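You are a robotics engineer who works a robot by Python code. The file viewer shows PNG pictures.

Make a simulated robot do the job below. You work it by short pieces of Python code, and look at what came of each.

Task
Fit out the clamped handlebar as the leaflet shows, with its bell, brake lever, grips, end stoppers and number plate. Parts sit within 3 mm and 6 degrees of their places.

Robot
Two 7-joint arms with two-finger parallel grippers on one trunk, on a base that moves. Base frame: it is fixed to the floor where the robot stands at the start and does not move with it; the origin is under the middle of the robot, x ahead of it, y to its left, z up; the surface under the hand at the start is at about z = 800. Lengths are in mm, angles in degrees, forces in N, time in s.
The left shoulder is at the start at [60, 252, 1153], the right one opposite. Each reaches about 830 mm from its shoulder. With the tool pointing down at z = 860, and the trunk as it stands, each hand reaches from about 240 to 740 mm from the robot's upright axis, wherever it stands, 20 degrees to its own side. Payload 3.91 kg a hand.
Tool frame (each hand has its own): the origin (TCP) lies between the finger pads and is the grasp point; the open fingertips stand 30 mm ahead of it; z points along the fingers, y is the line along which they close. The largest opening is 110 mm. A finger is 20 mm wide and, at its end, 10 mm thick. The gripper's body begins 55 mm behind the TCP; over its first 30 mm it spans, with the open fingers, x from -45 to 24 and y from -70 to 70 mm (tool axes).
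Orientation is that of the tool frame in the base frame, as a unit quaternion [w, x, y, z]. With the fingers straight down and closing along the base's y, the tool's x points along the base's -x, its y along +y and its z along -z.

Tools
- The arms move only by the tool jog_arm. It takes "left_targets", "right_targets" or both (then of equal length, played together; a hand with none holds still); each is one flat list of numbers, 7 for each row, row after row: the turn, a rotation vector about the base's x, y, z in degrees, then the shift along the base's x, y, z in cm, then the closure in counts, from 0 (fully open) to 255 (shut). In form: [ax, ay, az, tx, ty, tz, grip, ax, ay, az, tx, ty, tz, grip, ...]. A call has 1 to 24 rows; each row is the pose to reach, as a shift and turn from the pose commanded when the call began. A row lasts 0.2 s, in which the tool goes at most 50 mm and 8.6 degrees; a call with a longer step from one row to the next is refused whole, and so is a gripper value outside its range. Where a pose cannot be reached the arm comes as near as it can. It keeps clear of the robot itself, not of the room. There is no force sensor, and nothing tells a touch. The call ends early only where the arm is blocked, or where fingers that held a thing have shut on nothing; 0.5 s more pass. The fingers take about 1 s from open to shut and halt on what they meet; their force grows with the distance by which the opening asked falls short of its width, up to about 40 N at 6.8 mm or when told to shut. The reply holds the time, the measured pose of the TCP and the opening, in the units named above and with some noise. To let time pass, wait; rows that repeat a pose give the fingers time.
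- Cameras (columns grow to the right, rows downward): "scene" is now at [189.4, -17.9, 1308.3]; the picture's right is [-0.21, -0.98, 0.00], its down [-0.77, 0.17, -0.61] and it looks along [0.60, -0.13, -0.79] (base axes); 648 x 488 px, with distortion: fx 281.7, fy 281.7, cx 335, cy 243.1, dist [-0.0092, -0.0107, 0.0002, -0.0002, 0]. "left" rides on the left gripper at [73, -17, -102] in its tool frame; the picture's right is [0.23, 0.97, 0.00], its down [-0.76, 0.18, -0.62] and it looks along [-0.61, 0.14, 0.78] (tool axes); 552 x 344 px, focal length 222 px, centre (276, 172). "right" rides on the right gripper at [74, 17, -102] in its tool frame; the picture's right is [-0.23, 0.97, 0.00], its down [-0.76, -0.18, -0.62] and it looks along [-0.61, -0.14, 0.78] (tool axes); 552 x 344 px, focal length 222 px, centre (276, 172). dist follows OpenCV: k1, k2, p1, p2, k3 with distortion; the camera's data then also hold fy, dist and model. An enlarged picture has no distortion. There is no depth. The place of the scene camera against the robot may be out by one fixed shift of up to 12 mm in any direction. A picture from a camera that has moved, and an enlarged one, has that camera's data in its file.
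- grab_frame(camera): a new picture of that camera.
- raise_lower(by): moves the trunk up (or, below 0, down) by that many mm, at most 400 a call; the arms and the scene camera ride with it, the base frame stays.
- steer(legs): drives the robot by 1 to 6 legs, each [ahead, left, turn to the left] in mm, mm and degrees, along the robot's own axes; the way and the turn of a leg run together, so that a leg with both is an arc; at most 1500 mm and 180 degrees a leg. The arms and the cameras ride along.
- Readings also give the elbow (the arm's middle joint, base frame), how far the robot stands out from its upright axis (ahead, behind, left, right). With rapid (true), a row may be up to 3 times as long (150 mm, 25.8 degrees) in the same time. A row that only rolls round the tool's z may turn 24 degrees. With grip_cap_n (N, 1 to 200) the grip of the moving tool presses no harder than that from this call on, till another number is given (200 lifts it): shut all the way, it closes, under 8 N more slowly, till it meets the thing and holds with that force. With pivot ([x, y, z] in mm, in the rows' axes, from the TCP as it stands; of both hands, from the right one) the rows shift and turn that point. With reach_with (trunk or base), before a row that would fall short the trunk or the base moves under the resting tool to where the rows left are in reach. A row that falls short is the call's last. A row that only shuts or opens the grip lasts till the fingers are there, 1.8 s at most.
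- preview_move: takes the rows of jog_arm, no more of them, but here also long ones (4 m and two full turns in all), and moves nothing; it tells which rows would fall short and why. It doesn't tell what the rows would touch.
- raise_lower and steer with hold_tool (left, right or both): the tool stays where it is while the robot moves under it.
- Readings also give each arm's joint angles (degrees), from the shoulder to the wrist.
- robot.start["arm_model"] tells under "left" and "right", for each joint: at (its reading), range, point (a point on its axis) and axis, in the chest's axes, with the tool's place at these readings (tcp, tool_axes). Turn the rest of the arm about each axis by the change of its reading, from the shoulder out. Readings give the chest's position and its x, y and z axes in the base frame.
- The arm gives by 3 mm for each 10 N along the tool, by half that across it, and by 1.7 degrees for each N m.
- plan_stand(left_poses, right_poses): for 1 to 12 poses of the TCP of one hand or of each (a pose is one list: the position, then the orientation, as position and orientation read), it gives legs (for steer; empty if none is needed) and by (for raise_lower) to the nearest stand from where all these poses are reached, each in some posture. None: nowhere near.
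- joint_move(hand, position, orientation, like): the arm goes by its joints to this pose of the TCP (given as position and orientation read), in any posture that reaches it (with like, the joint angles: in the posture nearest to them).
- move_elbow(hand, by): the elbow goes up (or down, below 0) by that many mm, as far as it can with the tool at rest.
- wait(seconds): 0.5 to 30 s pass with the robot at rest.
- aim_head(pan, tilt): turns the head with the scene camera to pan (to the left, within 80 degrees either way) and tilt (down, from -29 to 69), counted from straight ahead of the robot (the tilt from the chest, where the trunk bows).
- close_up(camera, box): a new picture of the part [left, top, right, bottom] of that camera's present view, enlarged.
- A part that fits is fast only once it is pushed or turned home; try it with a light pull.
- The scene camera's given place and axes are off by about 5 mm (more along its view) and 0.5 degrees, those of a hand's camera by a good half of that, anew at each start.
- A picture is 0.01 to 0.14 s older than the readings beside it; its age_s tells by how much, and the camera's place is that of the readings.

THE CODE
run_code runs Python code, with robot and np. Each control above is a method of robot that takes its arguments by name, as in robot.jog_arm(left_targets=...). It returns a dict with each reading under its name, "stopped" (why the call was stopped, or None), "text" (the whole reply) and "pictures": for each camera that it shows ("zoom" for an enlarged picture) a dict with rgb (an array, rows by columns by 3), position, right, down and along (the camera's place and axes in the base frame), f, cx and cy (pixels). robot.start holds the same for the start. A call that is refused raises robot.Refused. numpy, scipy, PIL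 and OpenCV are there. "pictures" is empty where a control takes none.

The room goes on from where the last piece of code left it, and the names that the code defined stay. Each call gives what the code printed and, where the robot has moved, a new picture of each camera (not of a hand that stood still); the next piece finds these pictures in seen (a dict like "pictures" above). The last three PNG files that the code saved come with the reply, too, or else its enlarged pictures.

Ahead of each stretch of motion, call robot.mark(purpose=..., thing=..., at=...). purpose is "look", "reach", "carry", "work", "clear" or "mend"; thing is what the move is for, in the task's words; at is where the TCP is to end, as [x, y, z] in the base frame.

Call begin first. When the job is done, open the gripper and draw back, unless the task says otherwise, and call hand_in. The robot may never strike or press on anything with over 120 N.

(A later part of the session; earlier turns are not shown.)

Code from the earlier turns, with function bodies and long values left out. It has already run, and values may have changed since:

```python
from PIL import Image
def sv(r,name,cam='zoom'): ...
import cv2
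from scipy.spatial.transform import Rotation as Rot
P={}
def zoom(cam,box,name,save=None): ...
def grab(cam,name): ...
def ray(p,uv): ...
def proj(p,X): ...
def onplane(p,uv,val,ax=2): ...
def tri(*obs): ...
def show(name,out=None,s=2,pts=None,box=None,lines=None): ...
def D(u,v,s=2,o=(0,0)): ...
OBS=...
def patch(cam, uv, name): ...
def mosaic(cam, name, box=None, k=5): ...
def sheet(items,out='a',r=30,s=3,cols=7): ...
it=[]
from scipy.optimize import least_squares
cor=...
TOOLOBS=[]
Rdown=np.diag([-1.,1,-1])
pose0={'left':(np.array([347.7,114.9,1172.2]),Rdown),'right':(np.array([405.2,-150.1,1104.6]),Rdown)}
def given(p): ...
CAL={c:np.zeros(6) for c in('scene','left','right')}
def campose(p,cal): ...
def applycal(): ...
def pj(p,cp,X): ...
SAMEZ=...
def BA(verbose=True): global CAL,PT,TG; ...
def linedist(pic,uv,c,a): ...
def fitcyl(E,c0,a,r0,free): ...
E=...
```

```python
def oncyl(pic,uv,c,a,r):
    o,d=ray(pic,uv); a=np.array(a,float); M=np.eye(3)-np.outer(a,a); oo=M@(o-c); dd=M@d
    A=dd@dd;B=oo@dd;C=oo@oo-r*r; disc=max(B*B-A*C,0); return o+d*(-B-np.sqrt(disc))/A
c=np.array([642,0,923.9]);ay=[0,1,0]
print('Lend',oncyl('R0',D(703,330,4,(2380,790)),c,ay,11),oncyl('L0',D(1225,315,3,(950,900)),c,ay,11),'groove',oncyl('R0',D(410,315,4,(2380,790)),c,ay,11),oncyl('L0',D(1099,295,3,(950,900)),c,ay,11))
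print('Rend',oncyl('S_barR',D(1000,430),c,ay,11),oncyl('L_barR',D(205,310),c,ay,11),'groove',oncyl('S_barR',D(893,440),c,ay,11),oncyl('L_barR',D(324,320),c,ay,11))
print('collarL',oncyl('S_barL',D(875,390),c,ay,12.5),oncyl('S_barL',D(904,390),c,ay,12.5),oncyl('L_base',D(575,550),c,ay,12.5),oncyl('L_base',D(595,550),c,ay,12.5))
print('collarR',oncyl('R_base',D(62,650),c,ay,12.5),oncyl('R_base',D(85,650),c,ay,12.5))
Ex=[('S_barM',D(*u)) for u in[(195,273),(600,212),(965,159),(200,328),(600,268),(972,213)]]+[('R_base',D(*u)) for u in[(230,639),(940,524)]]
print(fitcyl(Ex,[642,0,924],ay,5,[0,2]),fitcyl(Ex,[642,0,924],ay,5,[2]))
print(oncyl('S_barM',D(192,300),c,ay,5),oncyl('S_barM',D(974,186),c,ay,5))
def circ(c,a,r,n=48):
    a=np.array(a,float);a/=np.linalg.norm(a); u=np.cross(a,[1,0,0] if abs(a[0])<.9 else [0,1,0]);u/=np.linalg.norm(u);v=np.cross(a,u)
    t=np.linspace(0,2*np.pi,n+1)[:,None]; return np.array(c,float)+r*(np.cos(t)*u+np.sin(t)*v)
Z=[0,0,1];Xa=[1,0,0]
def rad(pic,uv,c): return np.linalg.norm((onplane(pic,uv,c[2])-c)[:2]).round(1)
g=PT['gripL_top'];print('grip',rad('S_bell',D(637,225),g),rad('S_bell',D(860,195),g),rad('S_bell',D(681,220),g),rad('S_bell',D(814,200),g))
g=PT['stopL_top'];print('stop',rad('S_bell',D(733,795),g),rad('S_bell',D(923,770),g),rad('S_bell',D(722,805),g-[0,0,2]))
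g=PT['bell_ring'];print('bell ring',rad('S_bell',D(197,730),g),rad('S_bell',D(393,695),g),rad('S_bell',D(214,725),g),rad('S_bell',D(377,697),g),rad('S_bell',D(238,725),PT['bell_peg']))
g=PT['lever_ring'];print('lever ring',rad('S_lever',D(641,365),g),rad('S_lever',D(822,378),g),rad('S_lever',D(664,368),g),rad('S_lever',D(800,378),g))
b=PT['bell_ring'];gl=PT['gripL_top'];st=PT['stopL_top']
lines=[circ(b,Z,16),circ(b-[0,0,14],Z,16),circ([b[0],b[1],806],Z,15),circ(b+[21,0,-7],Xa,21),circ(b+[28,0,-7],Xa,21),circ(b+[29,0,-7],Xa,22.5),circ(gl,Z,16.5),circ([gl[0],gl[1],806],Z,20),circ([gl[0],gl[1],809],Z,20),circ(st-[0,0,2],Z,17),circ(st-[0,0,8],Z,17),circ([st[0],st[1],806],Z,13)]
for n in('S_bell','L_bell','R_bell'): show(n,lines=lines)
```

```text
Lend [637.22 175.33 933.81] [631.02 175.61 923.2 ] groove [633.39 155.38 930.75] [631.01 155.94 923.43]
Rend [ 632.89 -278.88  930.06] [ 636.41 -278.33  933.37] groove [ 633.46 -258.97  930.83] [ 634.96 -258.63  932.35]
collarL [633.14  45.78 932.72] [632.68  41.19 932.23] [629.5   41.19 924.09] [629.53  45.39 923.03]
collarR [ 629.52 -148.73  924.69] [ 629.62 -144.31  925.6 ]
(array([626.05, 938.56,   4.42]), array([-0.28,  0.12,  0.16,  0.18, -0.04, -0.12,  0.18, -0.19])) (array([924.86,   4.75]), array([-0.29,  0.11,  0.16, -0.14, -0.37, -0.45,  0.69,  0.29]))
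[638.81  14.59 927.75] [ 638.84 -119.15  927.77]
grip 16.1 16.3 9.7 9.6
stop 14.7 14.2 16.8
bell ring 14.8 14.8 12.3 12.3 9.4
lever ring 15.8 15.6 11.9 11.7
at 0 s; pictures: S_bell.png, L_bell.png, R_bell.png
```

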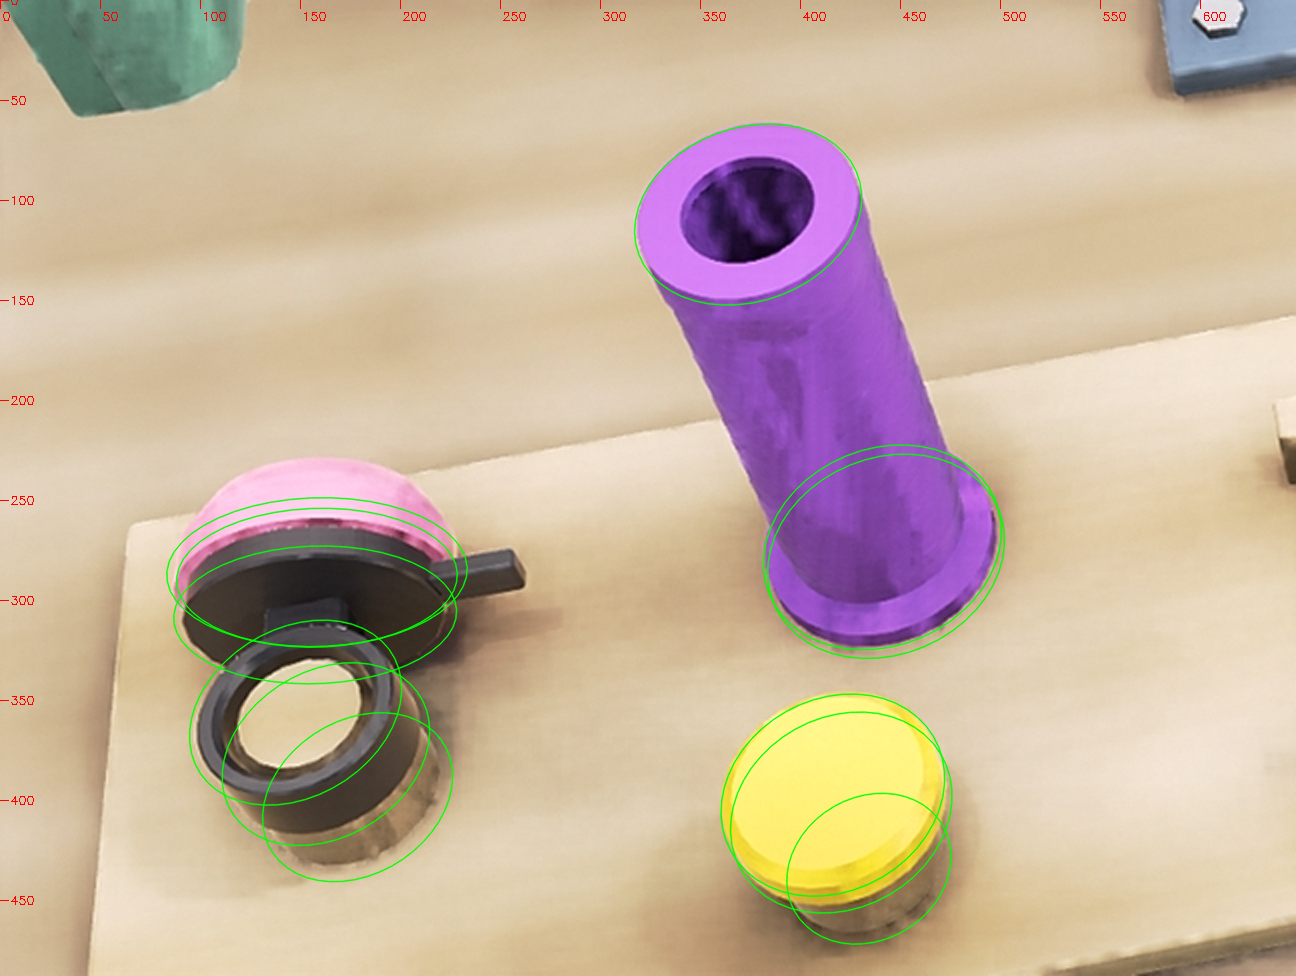

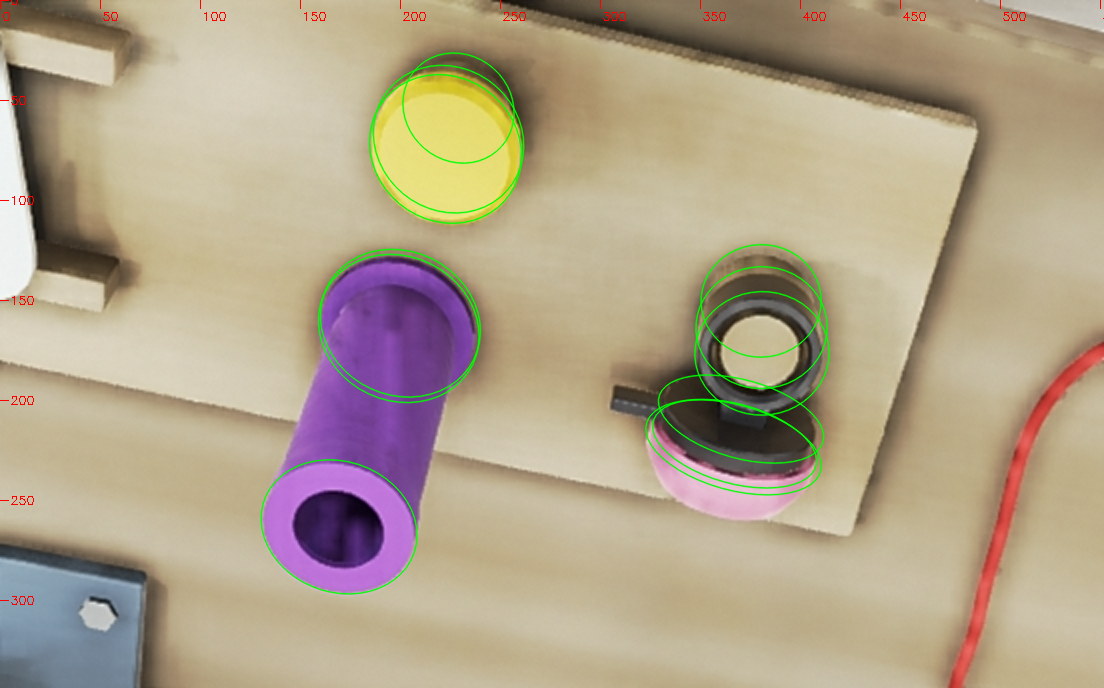

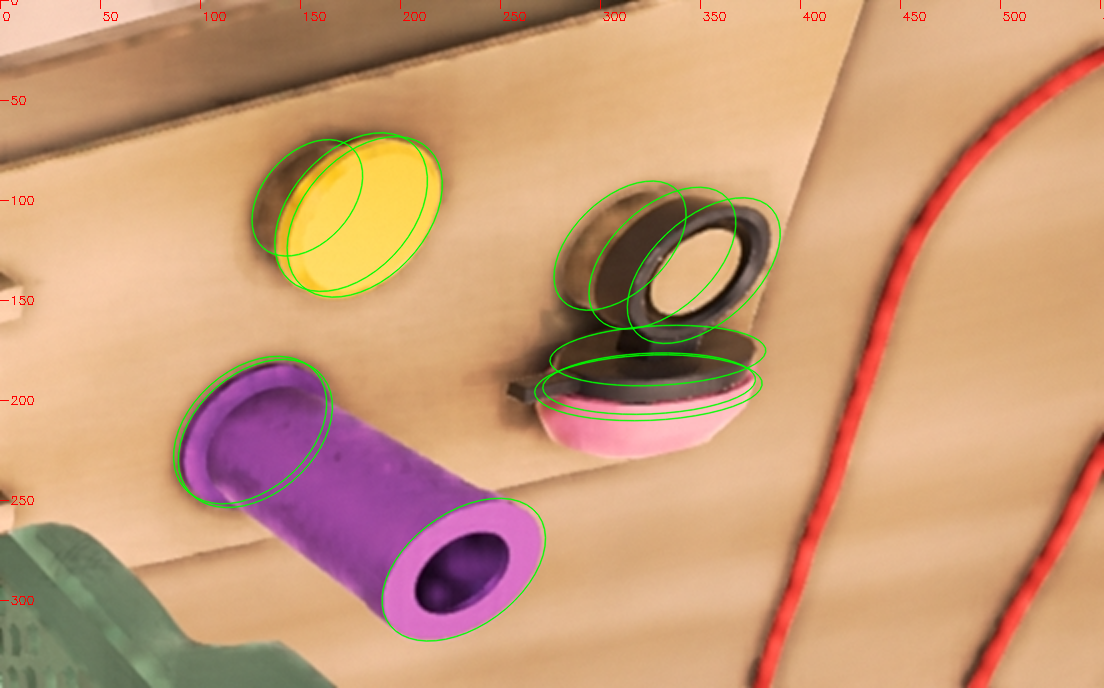

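```python
print('post2 top',tri(('S0',D(1212,262,.4)),('R0',D(88,651,.5))))
print('post1 base',onplane('S0',D(885,372,.4),806),onplane('R0',D(506,504,.5),806))
print('wheel1',tri(('S0',D(934,463,.4)),('R0',D(437,369,.5))), 'wheel edge',onplane('S0',D(870,470,.4),815))
print('lampkit bolts',onplane('S_barL',D(237,98),808),onplane('S_barL',D(212,345),808), onplane('S0',D(118,425,.4),805))
print('lampkit box',oncyl('S_barL',D(90,150),np.array([735,210,0]),[0,0,1],0.1), onplane('S_barL',D(203,372),806),onplane('S_barL',D(222,210),806))
print('red',tri(('S0',D(288,340,.4)),('R0',D(1318,533,.5))))
print('table edge',onplane('S0',D(600,655,.4),800),onplane('S0',D(600,643,.4),800),'corner',onplane('L0',D(1192,331,.5),800))
print('legs',onplane('S0',D(350,857,.4),0),onplane('S0',D(1020,693,.4),0), 'wall',onplane('S0',D(312,898,.4),0))
# leaflet plane: rectangle corners
BL=onplane('S0',D(489,424.3,.4),802); BR=onplane('S_barR',D(851,548),802); print('leaf',BL,BR)
TL=onplane('S0',D(412,146,.4),BL[1],1); TR=onplane('S0',D(788,102,.4),BR[1],1); print(TL,TR)
AM=robot.start['arm_model']
def fk(hand,q,chest,full=False):
    m=AM[hand]; R=np.eye(3); t=np.zeros(3); pts=[];axs=[]
    for i in range(7):
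        p=np.array(m['point'][i]); a=np.array(m['axis'][i]); a=a/np.linalg.norm(a)
        pts.append(R@p+t); axs.append(R@a)
        th=np.radians(q[i]-m['at'][i]); K=np.array([[0,-a[2],a[1]],[a[2],0,-a[0]],[-a[1],a[0],0]])
        Ri=np.eye(3)+np.sin(th)*K+(1-np.cos(th))*K@K; t=t+R@(p-Ri@p); R=R@Ri
    cp,cR=chest
    T=cp+cR@(R@np.array(m['tcp'])+t); RR=cR@R@np.array(m['tool_axes']).T
    if full: return T,RR,np.array(pts)@cR.T+cp,np.array(axs)@cR.T
    return T,RR
def chest_of(r): return np.array(r['chest position'],float),np.array(r['chest axes'],float).T
CH0=chest_of(robot.start)
for h in('left','right'):
    T,R,pts,_=fk(h,robot.start[h+'_joint angles'],CH0,True); print(T,pts)
```

```text
post2 top (array([ 688.7, -816.6,  917.2]), [0.5, 0.5])
post1 base [ 698.88 -415.99  806.  ] [ 695.75 -414.26  806.  ]
wheel1 (array([ 511.7, -372.1,  846. ]), [1.4, 1.4]) wheel edge [ 539.61 -319.26  815.  ]
lampkit bolts [918.14 210.48 808.  ] [827.78 209.91 808.  ] [814.48 551.46 805.  ]
lampkit box [744.23 184.55 920.38] [821.47 212.12 806.  ] [878.53 211.95 806.  ]
red (array([829.2, 316.5, 882.4]), [0.6, 0.6])
table edge [398.05   8.02 800.  ] [409.51   6.44 800.  ] corner [408.73 634.79 800.  ]
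legs [426.78 576.79  -0.  ] [ 431.64 -876.61    0.  ] wall [374.18 638.26  -0.  ]
leaf [719.06 102.27 802.  ] [ 750.34 -319.11  802.  ]
[ 820.61  102.27 1080.99] [ 925.78 -319.11 1053.92]
[ 347.64  114.94 1172.65] [[  59.79  182.9  1154.08]
 [  59.79  252.9  1154.08]
 [ 133.13  308.71 1192.5 ]
 [ 316.53  414.45 1294.28]
 [ 343.73  320.86 1326.91]
 [ 347.74  115.06 1362.64]
 [ 347.68  115.02 1307.62]]
[ 405.22 -149.22 1104.42] [[  59.79 -181.1  1154.08]
 [  59.79 -251.1  1154.08]
 [ 140.71 -309.6  1154.49]
 [ 345.18 -424.39 1168.57]
 [ 383.95 -340.24 1213.  ]
 [ 405.24 -149.08 1294.45]
 [ 405.31 -149.12 1239.47]]
at 0 s; pictures: none, as the robot has not moved
```

```python
cs=[('S0',D(489,423.6,.4)),('S_barR',D(851,548)),('S0',D(788,102,.4)),('S0',D(412,146,.4))]
def leafpts(x):
    R=Rot.from_euler('ZY',[x[3],x[4]],degrees=True).as_matrix(); u=-R[:,1]; v=R[:,2]; o=x[:3]
    return o,u,v,[o,o+u*x[5],o+u*x[5]+v*x[6],o+v*x[6]]
def f(x):
    c=leafpts(x)[3]; return np.r_[np.concatenate([proj(p,X)-uv for (p,uv),X in zip(cs,c)]),(x[2]-803.5)*5]
s=least_squares(f,[718,102,803,0,20,420,297]); print(s.x,s.fun); LEAF=s.x
def rect(pic,box,k,out):
    o,u,v,_=leafpts(LEAF); a=np.arange(box[0],box[2],1/k); b=np.arange(box[3],box[1],-1/k)
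    X=o+a[None,:,None]*u+b[:,None,None]*v; uv=proj(pic,X).astype(np.float32)
    im=cv2.remap(P[pic]['rgb'],uv[...,0],uv[...,1],cv2.INTER_CUBIC); Image.fromarray(im).save(out+'.png'); return im
mosaic('scene','Sleaf',box=[200,45,420,220],k=6)
rect('Sleaf',[0,0,LEAF[5],LEAF[6]],3.3,'a');
rect('Sleaf',[105,150,320,235],6.5,'b');
rect('Sleaf',[200,40,415,110],6.5,'c');
```

```text
[719.33 101.51 803.5    3.94  30.17 420.71 300.44] [ 0.76 -0.98  0.36  0.66 -0.26 -0.18 -0.74  0.38 -0.  ]
at 0 s; pictures: a.png, b.png, c.png
```

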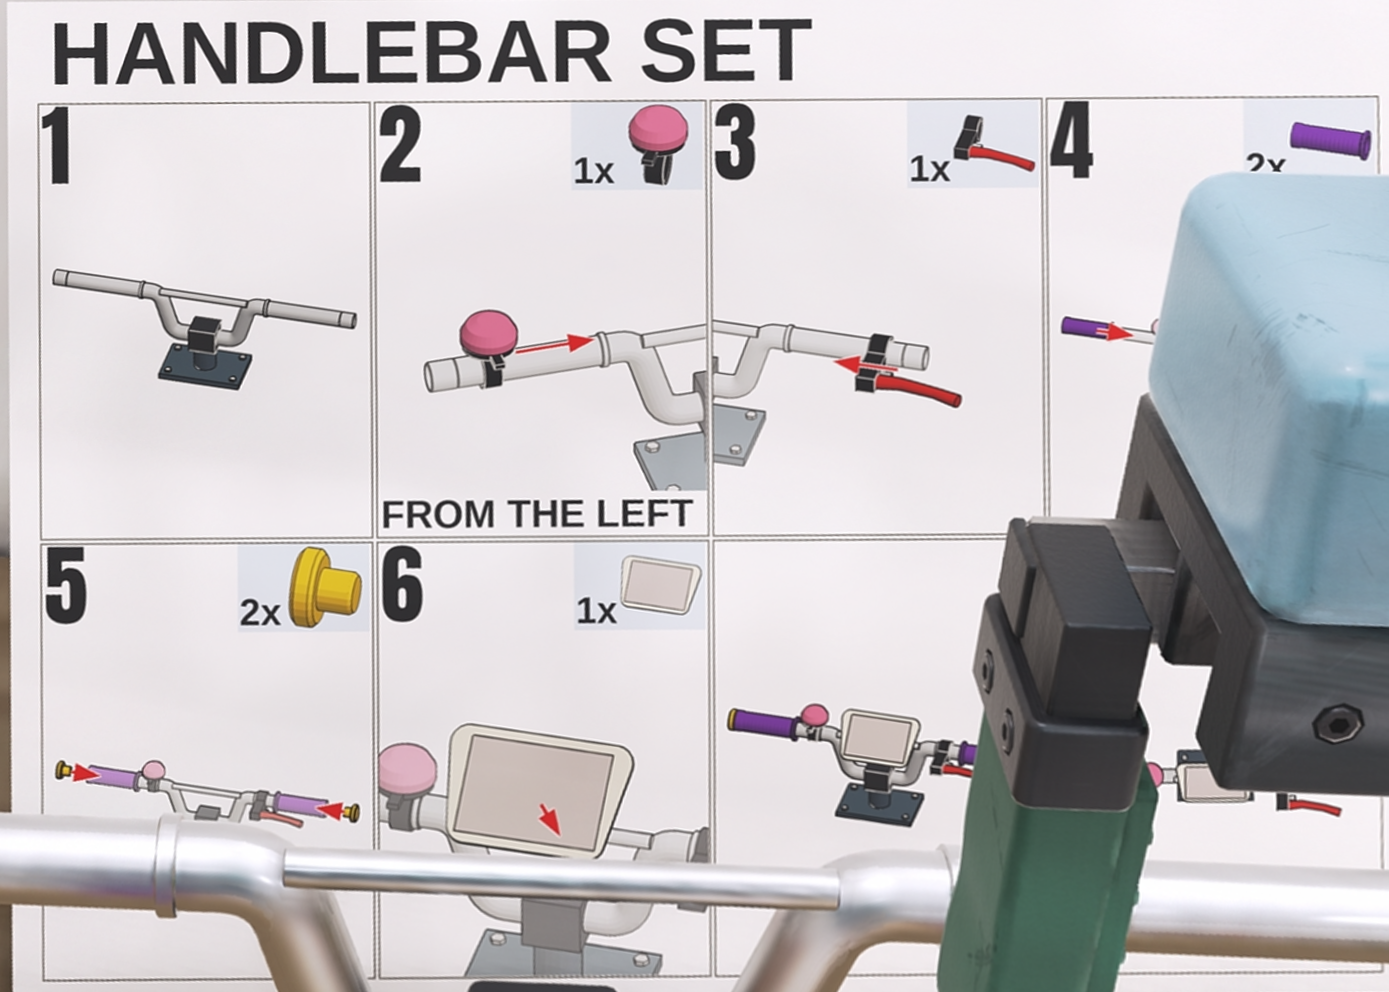

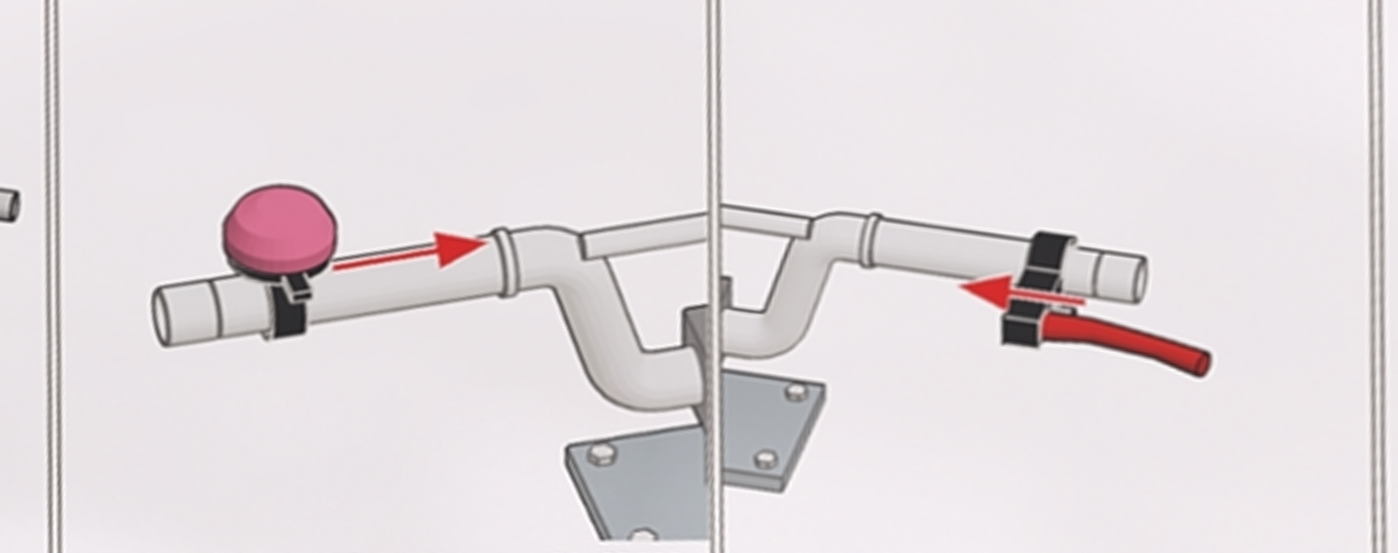

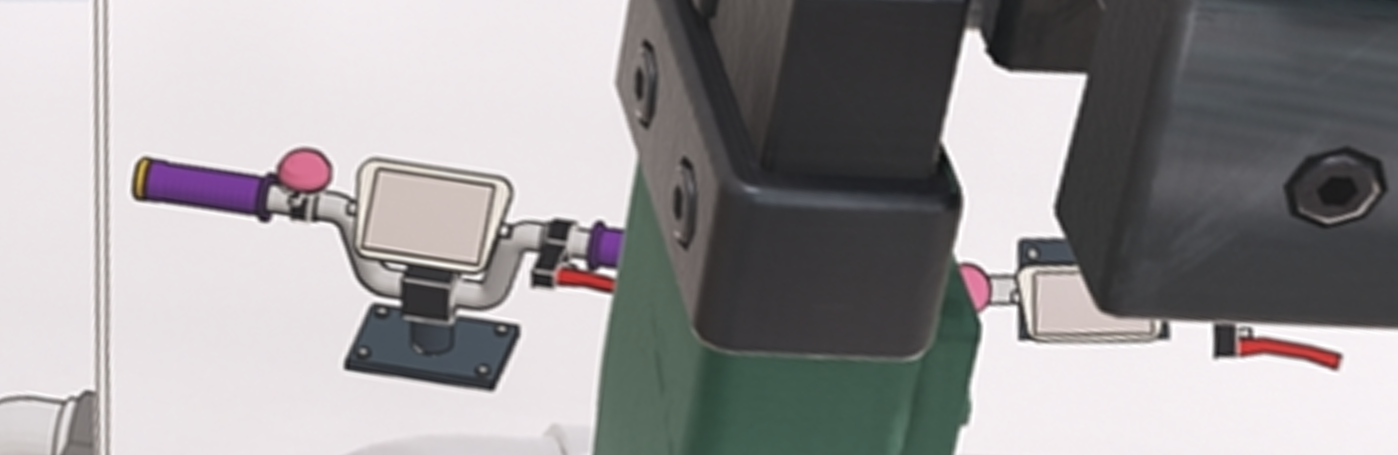

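```python
lr=PT['lever_ring']
def boxl(c,R,h):
    c=np.array(c,float);L=[]
    for i in range(3):
        j,k=(i+1)%3,(i+2)%3
        for a in(-1,1):
            for b in(-1,1):
                m=c+a*h[j]*R[:,j]+b*h[k]*R[:,k]; L.append([m-h[i]*R[:,i],m+h[i]*R[:,i]])
    return L
I3=np.eye(3)
for u in [(480,205),(385,228),(240,238),(120,229)]: print('bladeL',onplane('L_lever',D(*u),-267,1))
print('tip r',rad('S_lever',D(988,343),PT['lever_tip']),rad('S_lever',D(1067,350),PT['lever_tip']),rad('S_lever',D(1022,306),PT['lever_tip']),rad('S_lever',D(1033,385),PT['lever_tip']))
print('striker',tri(('S_bell',D(520,568)),('L_bell',D(613,399)),('R_bell',D(517,393))))
lines=[circ(lr,Z,15.8),circ(lr-[0,0,18],Z,15.8)]+boxl([470,lr[1],lr[2]-9],I3,[21,9,9])+[circ([455,-267,834],Z,7.3),circ([450,-267,858],Z,6.8),circ([447.5,-267.2,888],Z,6.2),circ(PT['lever_tip'],Z,5.6)]
for n in('S_lever','L_lever','R_lever'): show(n,lines=lines)
```

```text
bladeL [ 461.72 -267.    832.76]
bladeL [ 460.33 -267.    859.42]
bladeL [ 454.14 -267.    892.93]
bladeL [ 446.9  -267.    915.58]
tip r 5.7 5.7 7.5 7.3
striker (array([504.5, 122.2, 828.4]), [0.2, 0.2, 0.1])
at 0 s; pictures: S_lever.png, L_lever.png, R_lever.png
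```

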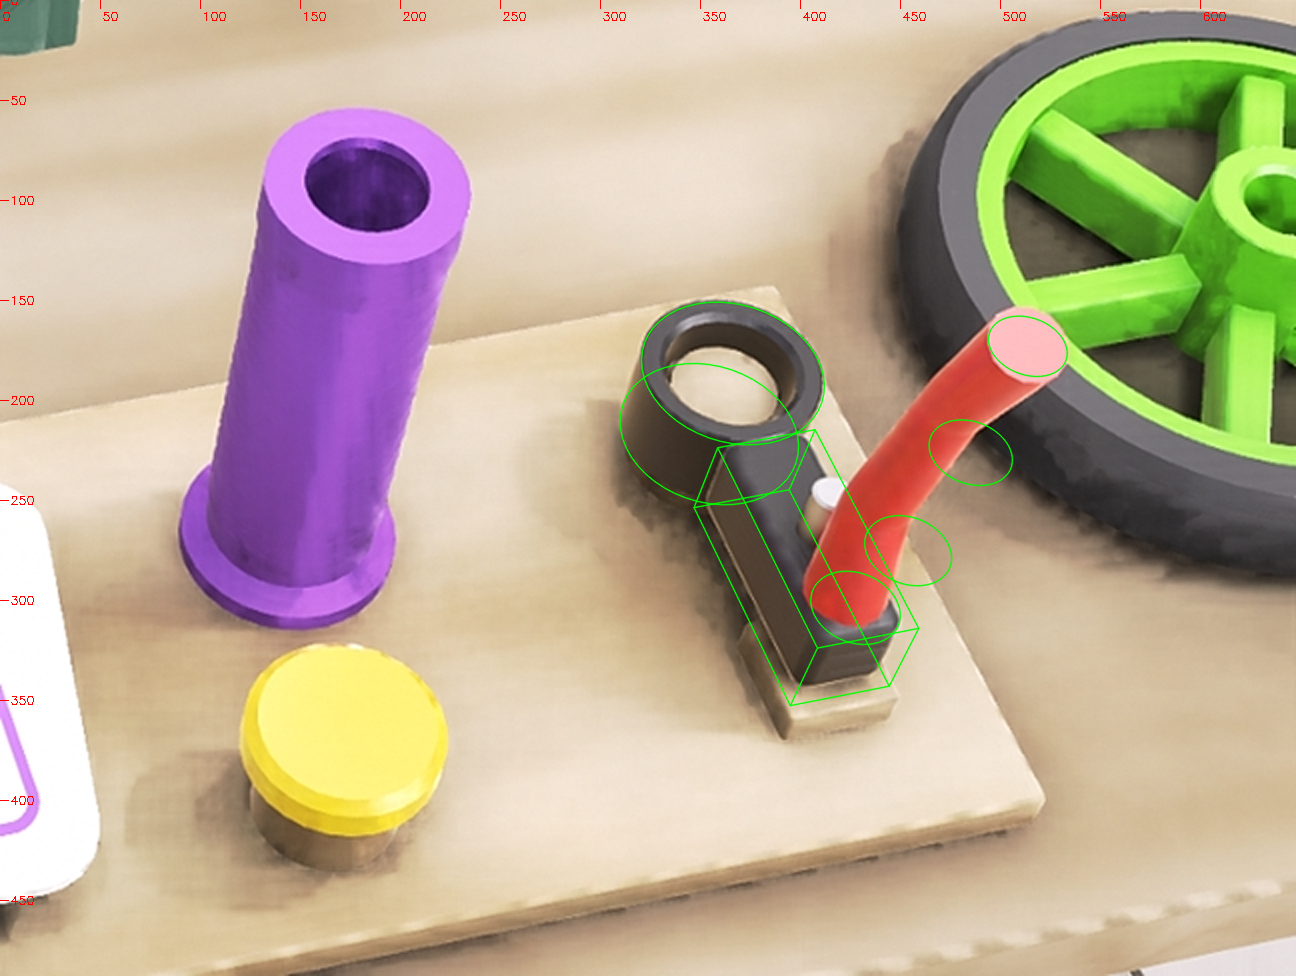

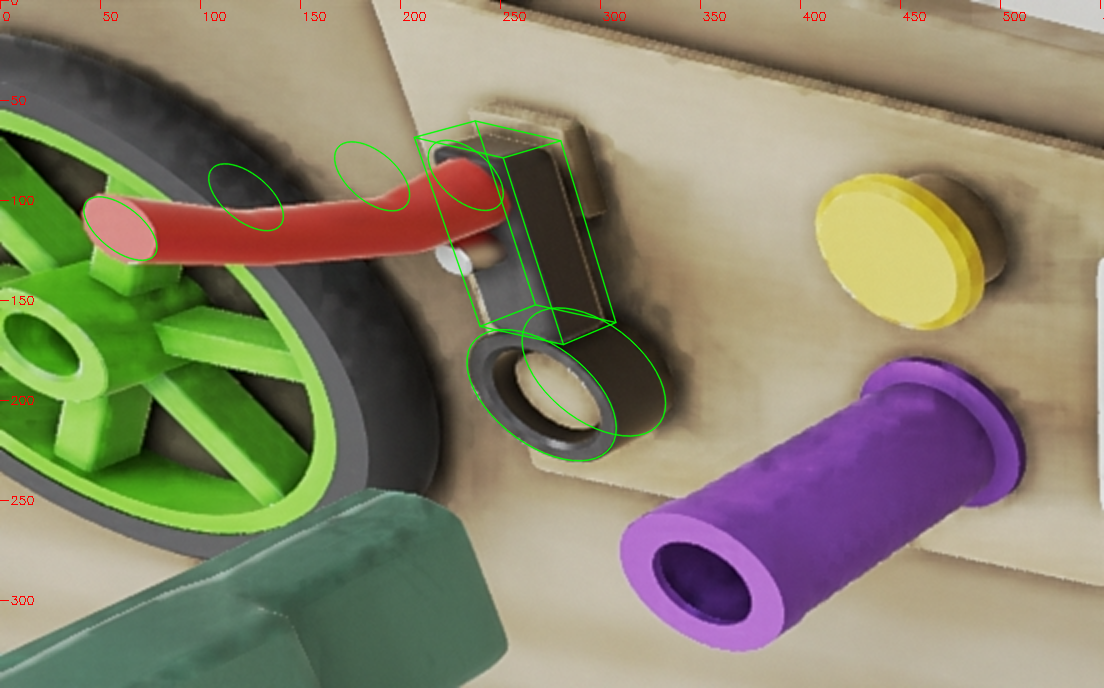

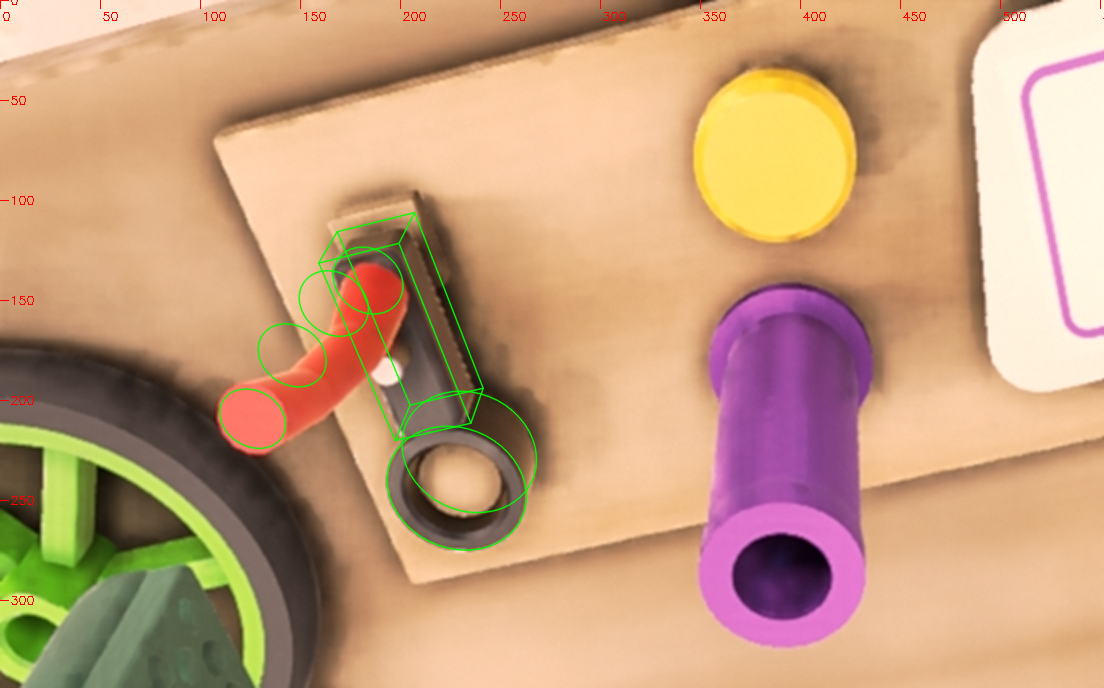

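```python
def Rx(a): return Rot.from_euler('x',a,degrees=True).as_matrix()
def Ry(a): return Rot.from_euler('y',a,degrees=True).as_matrix()
def Rz(a): return Rot.from_euler('z',a,degrees=True).as_matrix()
def tilt(a): return Ry(-a)@Rdown   # a>0: fingers point forward
def quat(R):
    q=Rot.from_matrix(R).as_quat(); return [float(q[3]),float(q[0]),float(q[1]),float(q[2])]
def Rq(q): return Rot.from_quat([q[1],q[2],q[3],q[0]]).as_matrix()
def ik(hand,T,R,chest,q0,iters=120):
    q=np.array(q0,float); rg=np.array(AM[hand]['range']); mid=rg.mean(1); half=(rg[:,1]-rg[:,0])/2
    for it_ in range(iters):
        t,r,pts,ax=fk(hand,q,chest,True)
        e=np.r_[(T-t)/300,Rot.from_matrix(R@r.T).as_rotvec()]
        J=np.vstack([np.cross(ax,t-pts).T/300,ax.T]); Ji=J.T@np.linalg.inv(J@J.T+1e-3*np.eye(6))
        g=-((q-mid)/half)**7*0.3*(it_<iters-15)
        dq=Ji@e+(np.eye(7)-np.linalg.pinv(J)@J)@g; dq*=min(1,0.25/max(1e-9,np.abs(dq).max()))
        q=np.clip(q+np.degrees(dq),rg[:,0],rg[:,1])
    return q,np.linalg.norm(e[:3])*300,np.degrees(np.linalg.norm(e[3:])),pts[3]
A=np.array
plan={'left':[('bell pick',A([490,154,846.]),tilt(-37)),('bell start',A([642,210,931.]),Rz(-90)@Ry(-90)@tilt(-37)),('bell home',A([642,70,931.]),Rz(-90)@Ry(-90)@tilt(-37)),
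 ('grip pick',A([505,67,890.]),tilt(20)),('grip start',A([638,265,924.]),Rx(-90)@tilt(20)),('grip home',A([638,165,924.]),Rx(-90)@tilt(20)),('stop pick',A([442,73,853.]),tilt(20)),('stop start',A([634,230,924.]),Rx(-90)@tilt(20)),('plate',A([477,-78,846.]),Rz(-90)@Rdown),('plate put',A([618,-52,955.]),Ry(-42)@Rz(-90)@Rdown)],
'right':[('lever pick',A([455,-267,868.]),tilt(20)),('lever start',A([591,-345,924.]),Rx(90)@tilt(20)),('lever home',A([591,-200,924.]),Rx(90)@tilt(20)),
 ('grip pick',A([502,-187,890.]),tilt(20)),('grip start',A([638,-368,924.]),Rx(90)@tilt(20)),('grip home',A([638,-268,924.]),Rx(90)@tilt(20)),('stop pick',A([442,-177,853.]),tilt(20)),('plate',A([477,-78,846.]),Rz(90)@Rdown),('plate put',A([618,-52,955.]),Ry(-42)@Rz(90)@Rdown)]}
print(plan['left'][1][2])
for sh in ([0,0,0],[60,-50,0],[110,-50,0]):
    print(sh)
    for h in plan:
        q=robot.start[h+'_joint angles']
        for n,T,R in plan[h]:
            q,e,er,el=ik(h,T,R,(CH0[0]+sh,CH0[1]),q); print('  ',h,n,q.round(0),round(e,1),round(er,1),el.round(0))
print(robot.plan_stand(left_poses=[[*map(float,T),*quat(R)] for n,T,R in plan['left'][:8]],right_poses=[[*map(float,T),*quat(R)] for n,T,R in plan['right']])['text'])
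```

```text
[[-0.   1.   0. ]
 [ 0.6  0.  -0.8]
 [-0.8  0.  -0.6]]
[0, 0, 0]
   left bell pick [ 106.   20. -104.   64.  115.  -98.   43.] 0.0 0.0 [ 378.  338. 1097.]
   left bell start [ 88.  30. -49.  52. 108. -83. -79.] 0.0 0.0 [ 336.  400. 1037.]
   left bell home [ 88.  18. -50.  56.  99. -75. -67.] 0.0 0.0 [ 356.  335. 1022.]
   left grip pick [108.  25. -96. 106.  61. -81.  85.] 0.0 0.0 [ 372.  365. 1111.]
   left grip start [ 63.  22.  -1.  56. 107. -81.   5.] 0.0 0.0 [272. 375. 927.]
   left grip home [ 59.  14.  -5.  66. 101. -71.  10.] 0.0 0.0 [265. 330. 902.]
   left stop pick [103.  27. -99. 117.  53. -84.  95.] 0.0 0.0 [ 361.  377. 1082.]
   left stop start [ 60.  19.  -2.  62. 105. -77.   8.] 0.0 0.0 [264. 362. 913.]
   left plate [104.  -2. -96.  75.  80. -82. -12.] 0.0 0.0 [ 384.  212. 1086.]
   left plate put [108.   3. -91.  79.  42. -79.  -8.] 0.0 0.0 [ 391.  240. 1114.]
   right lever pick [ 100.   62.  -93.  125. -125.   73. -110.] 0.0 0.0 [ 238. -529. 1103.]
   right lever start [  58.   24.   14.   59.  -78.   94. -172.] 0.0 1.0 [ 246. -393.  916.]
   right lever home [  51.   14.    5.   78.  -83.   78. -165.] 0.0 0.0 [ 225. -331.  875.]
   right grip pick [ 109.   45.  -98.  116. -119.   75. -104.] 0.0 0.0 [ 315. -465. 1123.]
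   right grip start [  76.   26.   11.   29.  -84.   98. -172.] 0.2 14.5 [ 308. -402.  988.]
   right grip home [  63.   17.    9.   55.  -83.   87. -172.] 0.0 2.3 [ 279. -353.  923.]
   right stop pick [ 103.   46. -100.  125. -128.   77.  -94.] 0.0 0.0 [ 305. -470. 1096.]
   right plate [ 117.   21. -113.   98.  -91.   68. -172.] 0.1 21.8 [ 380. -347. 1152.]
   right plate put [ 138.    9. -131.   95. -119.   51. -167.] 0.0 0.0 [ 373. -282. 1265.]
[60, -50, 0]
   left bell pick [ 107.   34. -104.   85.  113.  -94.   49.] 0.0 0.0 [ 407.  366. 1103.]
   left bell start [ 80.  44. -46.  71. 112. -82. -75.] 0.0 0.0 [ 339.  418. 1023.]
   left bell home [ 80.  32. -49.  79. 102. -73. -60.] 0.0 0.0 [ 370.  361. 1000.]
   left grip pick [108.  35. -98. 123.  58. -83.  92.] 0.0 0.0 [ 406.  371. 1112.]
   left grip start [ 51.  28.   4.  69. 112. -83.   9.] 0.0 0.0 [276. 361. 905.]
   left grip home [ 48.  20.   0.  81. 105. -74.  15.] 0.0 0.0 [269. 316. 877.]
   left stop pick [ 100.   37. -101.  133.   48.  -87.  100.] 0.0 0.0 [ 394.  378. 1076.]
   left stop start [ 49.  25.   3.  75. 110. -80.  11.] 0.0 0.0 [268. 347. 892.]
   left plate [105.   9. -99.  97.  79. -81.  -0.] 0.0 0.0 [ 447.  224. 1092.]
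   left plate put [113.  13. -98. 101.  44. -83.   4.] 0.0 0.0 [ 450.  251. 1138.]
   right lever pick [ 100.   57.  -97.  137. -130.   80.  -95.] 0.0 0.0 [ 319. -563. 1097.]
   right lever start [  43.   20.   16.   84.  -77.   88. -164.] 0.0 0.0 [ 240. -422.  867.]
   right lever home [  39.   13.    1.   96.  -84.   71. -159.] 0.0 0.0 [ 227. -376.  847.]
   right grip pick [ 111.   39. -102.  125. -122.   80.  -89.] 0.0 0.0 [ 396. -487. 1128.]
   right grip start [  53.   22.   14.   68.  -77.   91. -169.] 0.0 0.0 [ 288. -432.  897.]
   right grip home [  49.   15.    7.   80.  -82.   80. -164.] 0.0 0.0 [ 274. -389.  871.]
   right stop pick [ 106.   37. -107.  133. -131.   83.  -77.] 0.0 0.0 [ 399. -477. 1101.]
   right plate [ 119.   15. -115.  105.  -93.   66. -172.] 0.0 7.6 [ 449. -359. 1160.]
   right plate put [ 137.    5. -125.  102. -121.   61. -159.] 0.0 0.0 [ 436. -305. 1263.]
[110, -50, 0]
   left bell pick [ 105.   40. -103.   98.  111.  -92.   56.] 0.0 0.0 [ 438.  394. 1099.]
   left bell start [ 71.  51. -42.  86. 113. -78. -70.] 0.0 0.0 [ 348.  449. 1015.]
   left bell home [ 74.  38. -48.  93. 100. -70. -54.] 0.0 0.0 [391. 392. 989.]
   left grip pick [ 109.   35. -101.  132.   56.  -86.  100.] 0.0 0.0 [ 456.  372. 1116.]
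   left grip start [ 41.  29.   9.  82. 114. -82.  13.] 0.0 0.0 [276. 369. 884.]
   left grip home [ 39.  21.   3.  93. 105. -72.  18.] 0.0 0.0 [272. 325. 860.]
   left stop pick [ 101.   35. -106.  141.   45.  -91.  109.] 0.0 0.0 [ 448.  370. 1074.]
   left stop start [ 39.  26.   7.  87. 111. -78.  15.] 0.0 0.0 [269. 355. 873.]
   left plate [ 106.    9. -101.  106.   77.  -81.    9.] 0.0 0.0 [ 498.  225. 1093.]
   left plate put [ 118.   13. -103.  111.   46.  -86.   14.] 0.0 0.0 [ 501.  249. 1162.]
   right lever pick [  98.   59.  -99.  144. -135.   84.  -89.] 10.8 1.7 [ 356. -571. 1090.]
   right lever start [  34.   19.   20.   94.  -75.   88. -161.] 0.0 0.0 [ 244. -421.  851.]
   right lever home [  31.   14.    2.  107.  -84.   70. -156.] 0.0 0.0 [ 230. -381.  835.]
   right grip pick [ 112.   39. -105.  135. -124.   83.  -80.] 0.0 0.0 [ 445. -490. 1129.]
   right grip start [  43.   22.   18.   81.  -75.   90. -165.] 0.0 0.0 [ 291. -433.  872.]
   right grip home [  40.   15.   10.   92.  -81.   80. -161.] 0.0 0.0 [ 278. -392.  851.]
   right stop pick [ 107.   35. -111.  141. -134.   87.  -68.] 0.0 0.0 [ 454. -468. 1100.]
   right plate [ 118.   15. -114.  114.  -98.   68. -170.] 0.0 0.0 [ 498. -362. 1156.]
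   right plate put [ 137.    6. -122.  111. -123.   68. -152.] 0.0 0.0 [ 485. -311. 1264.]
legs: [[75.0, 0.0, 0.0]]
by: 0.0
at 0 s; pictures: scene
```

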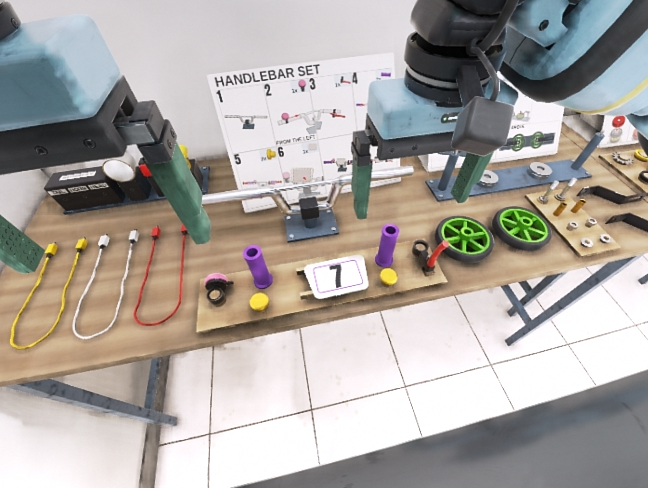

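```python
t,R=pose0['right']
W=lambda q:t+R@A(q,float)
lines=[circ(W([0,0,z]),Z,r) for z,r in[(-115,33),(-135,35),(-150,35)]]+boxl(W([-10.5,0,-70]),R,[34.5,70,15])+[[W([0,0,30]),W([0,0,-190])]]
o,Rc=campose(P['R0'],CAL)
lines+=boxl(o-Rc[:,2]*20,Rc,[17,17,14])
show('S0','a',s=1.3,box=(1700,0,2700,1150),lines=lines)
t,R=pose0['left']
lines=boxl(W([0,-60,-5]),R,[10,5,35])+boxl(W([-10.5,0,-70]),R,[34.5,70,15])
show('S0','b',s=1.1,box=(0,0,1150,1300),lines=lines)
b=PT['bell_ring']
lines=[circ(b-[0,0,0.5],Z,15),circ(b-[0,0,13.5],Z,15),circ([b[0],b[1],810],Z,13.7),circ(b+[20.5,0,-7],Xa,19.5),circ(b+[25.5,0,-7],Xa,19.5),circ(b+[26.5,0,-7],Xa,21)]
show('S_bell','c',s=5,box=(60,210,290,450),lines=lines)
```

```text
at 0 s; pictures: a.png, b.png, c.png
```

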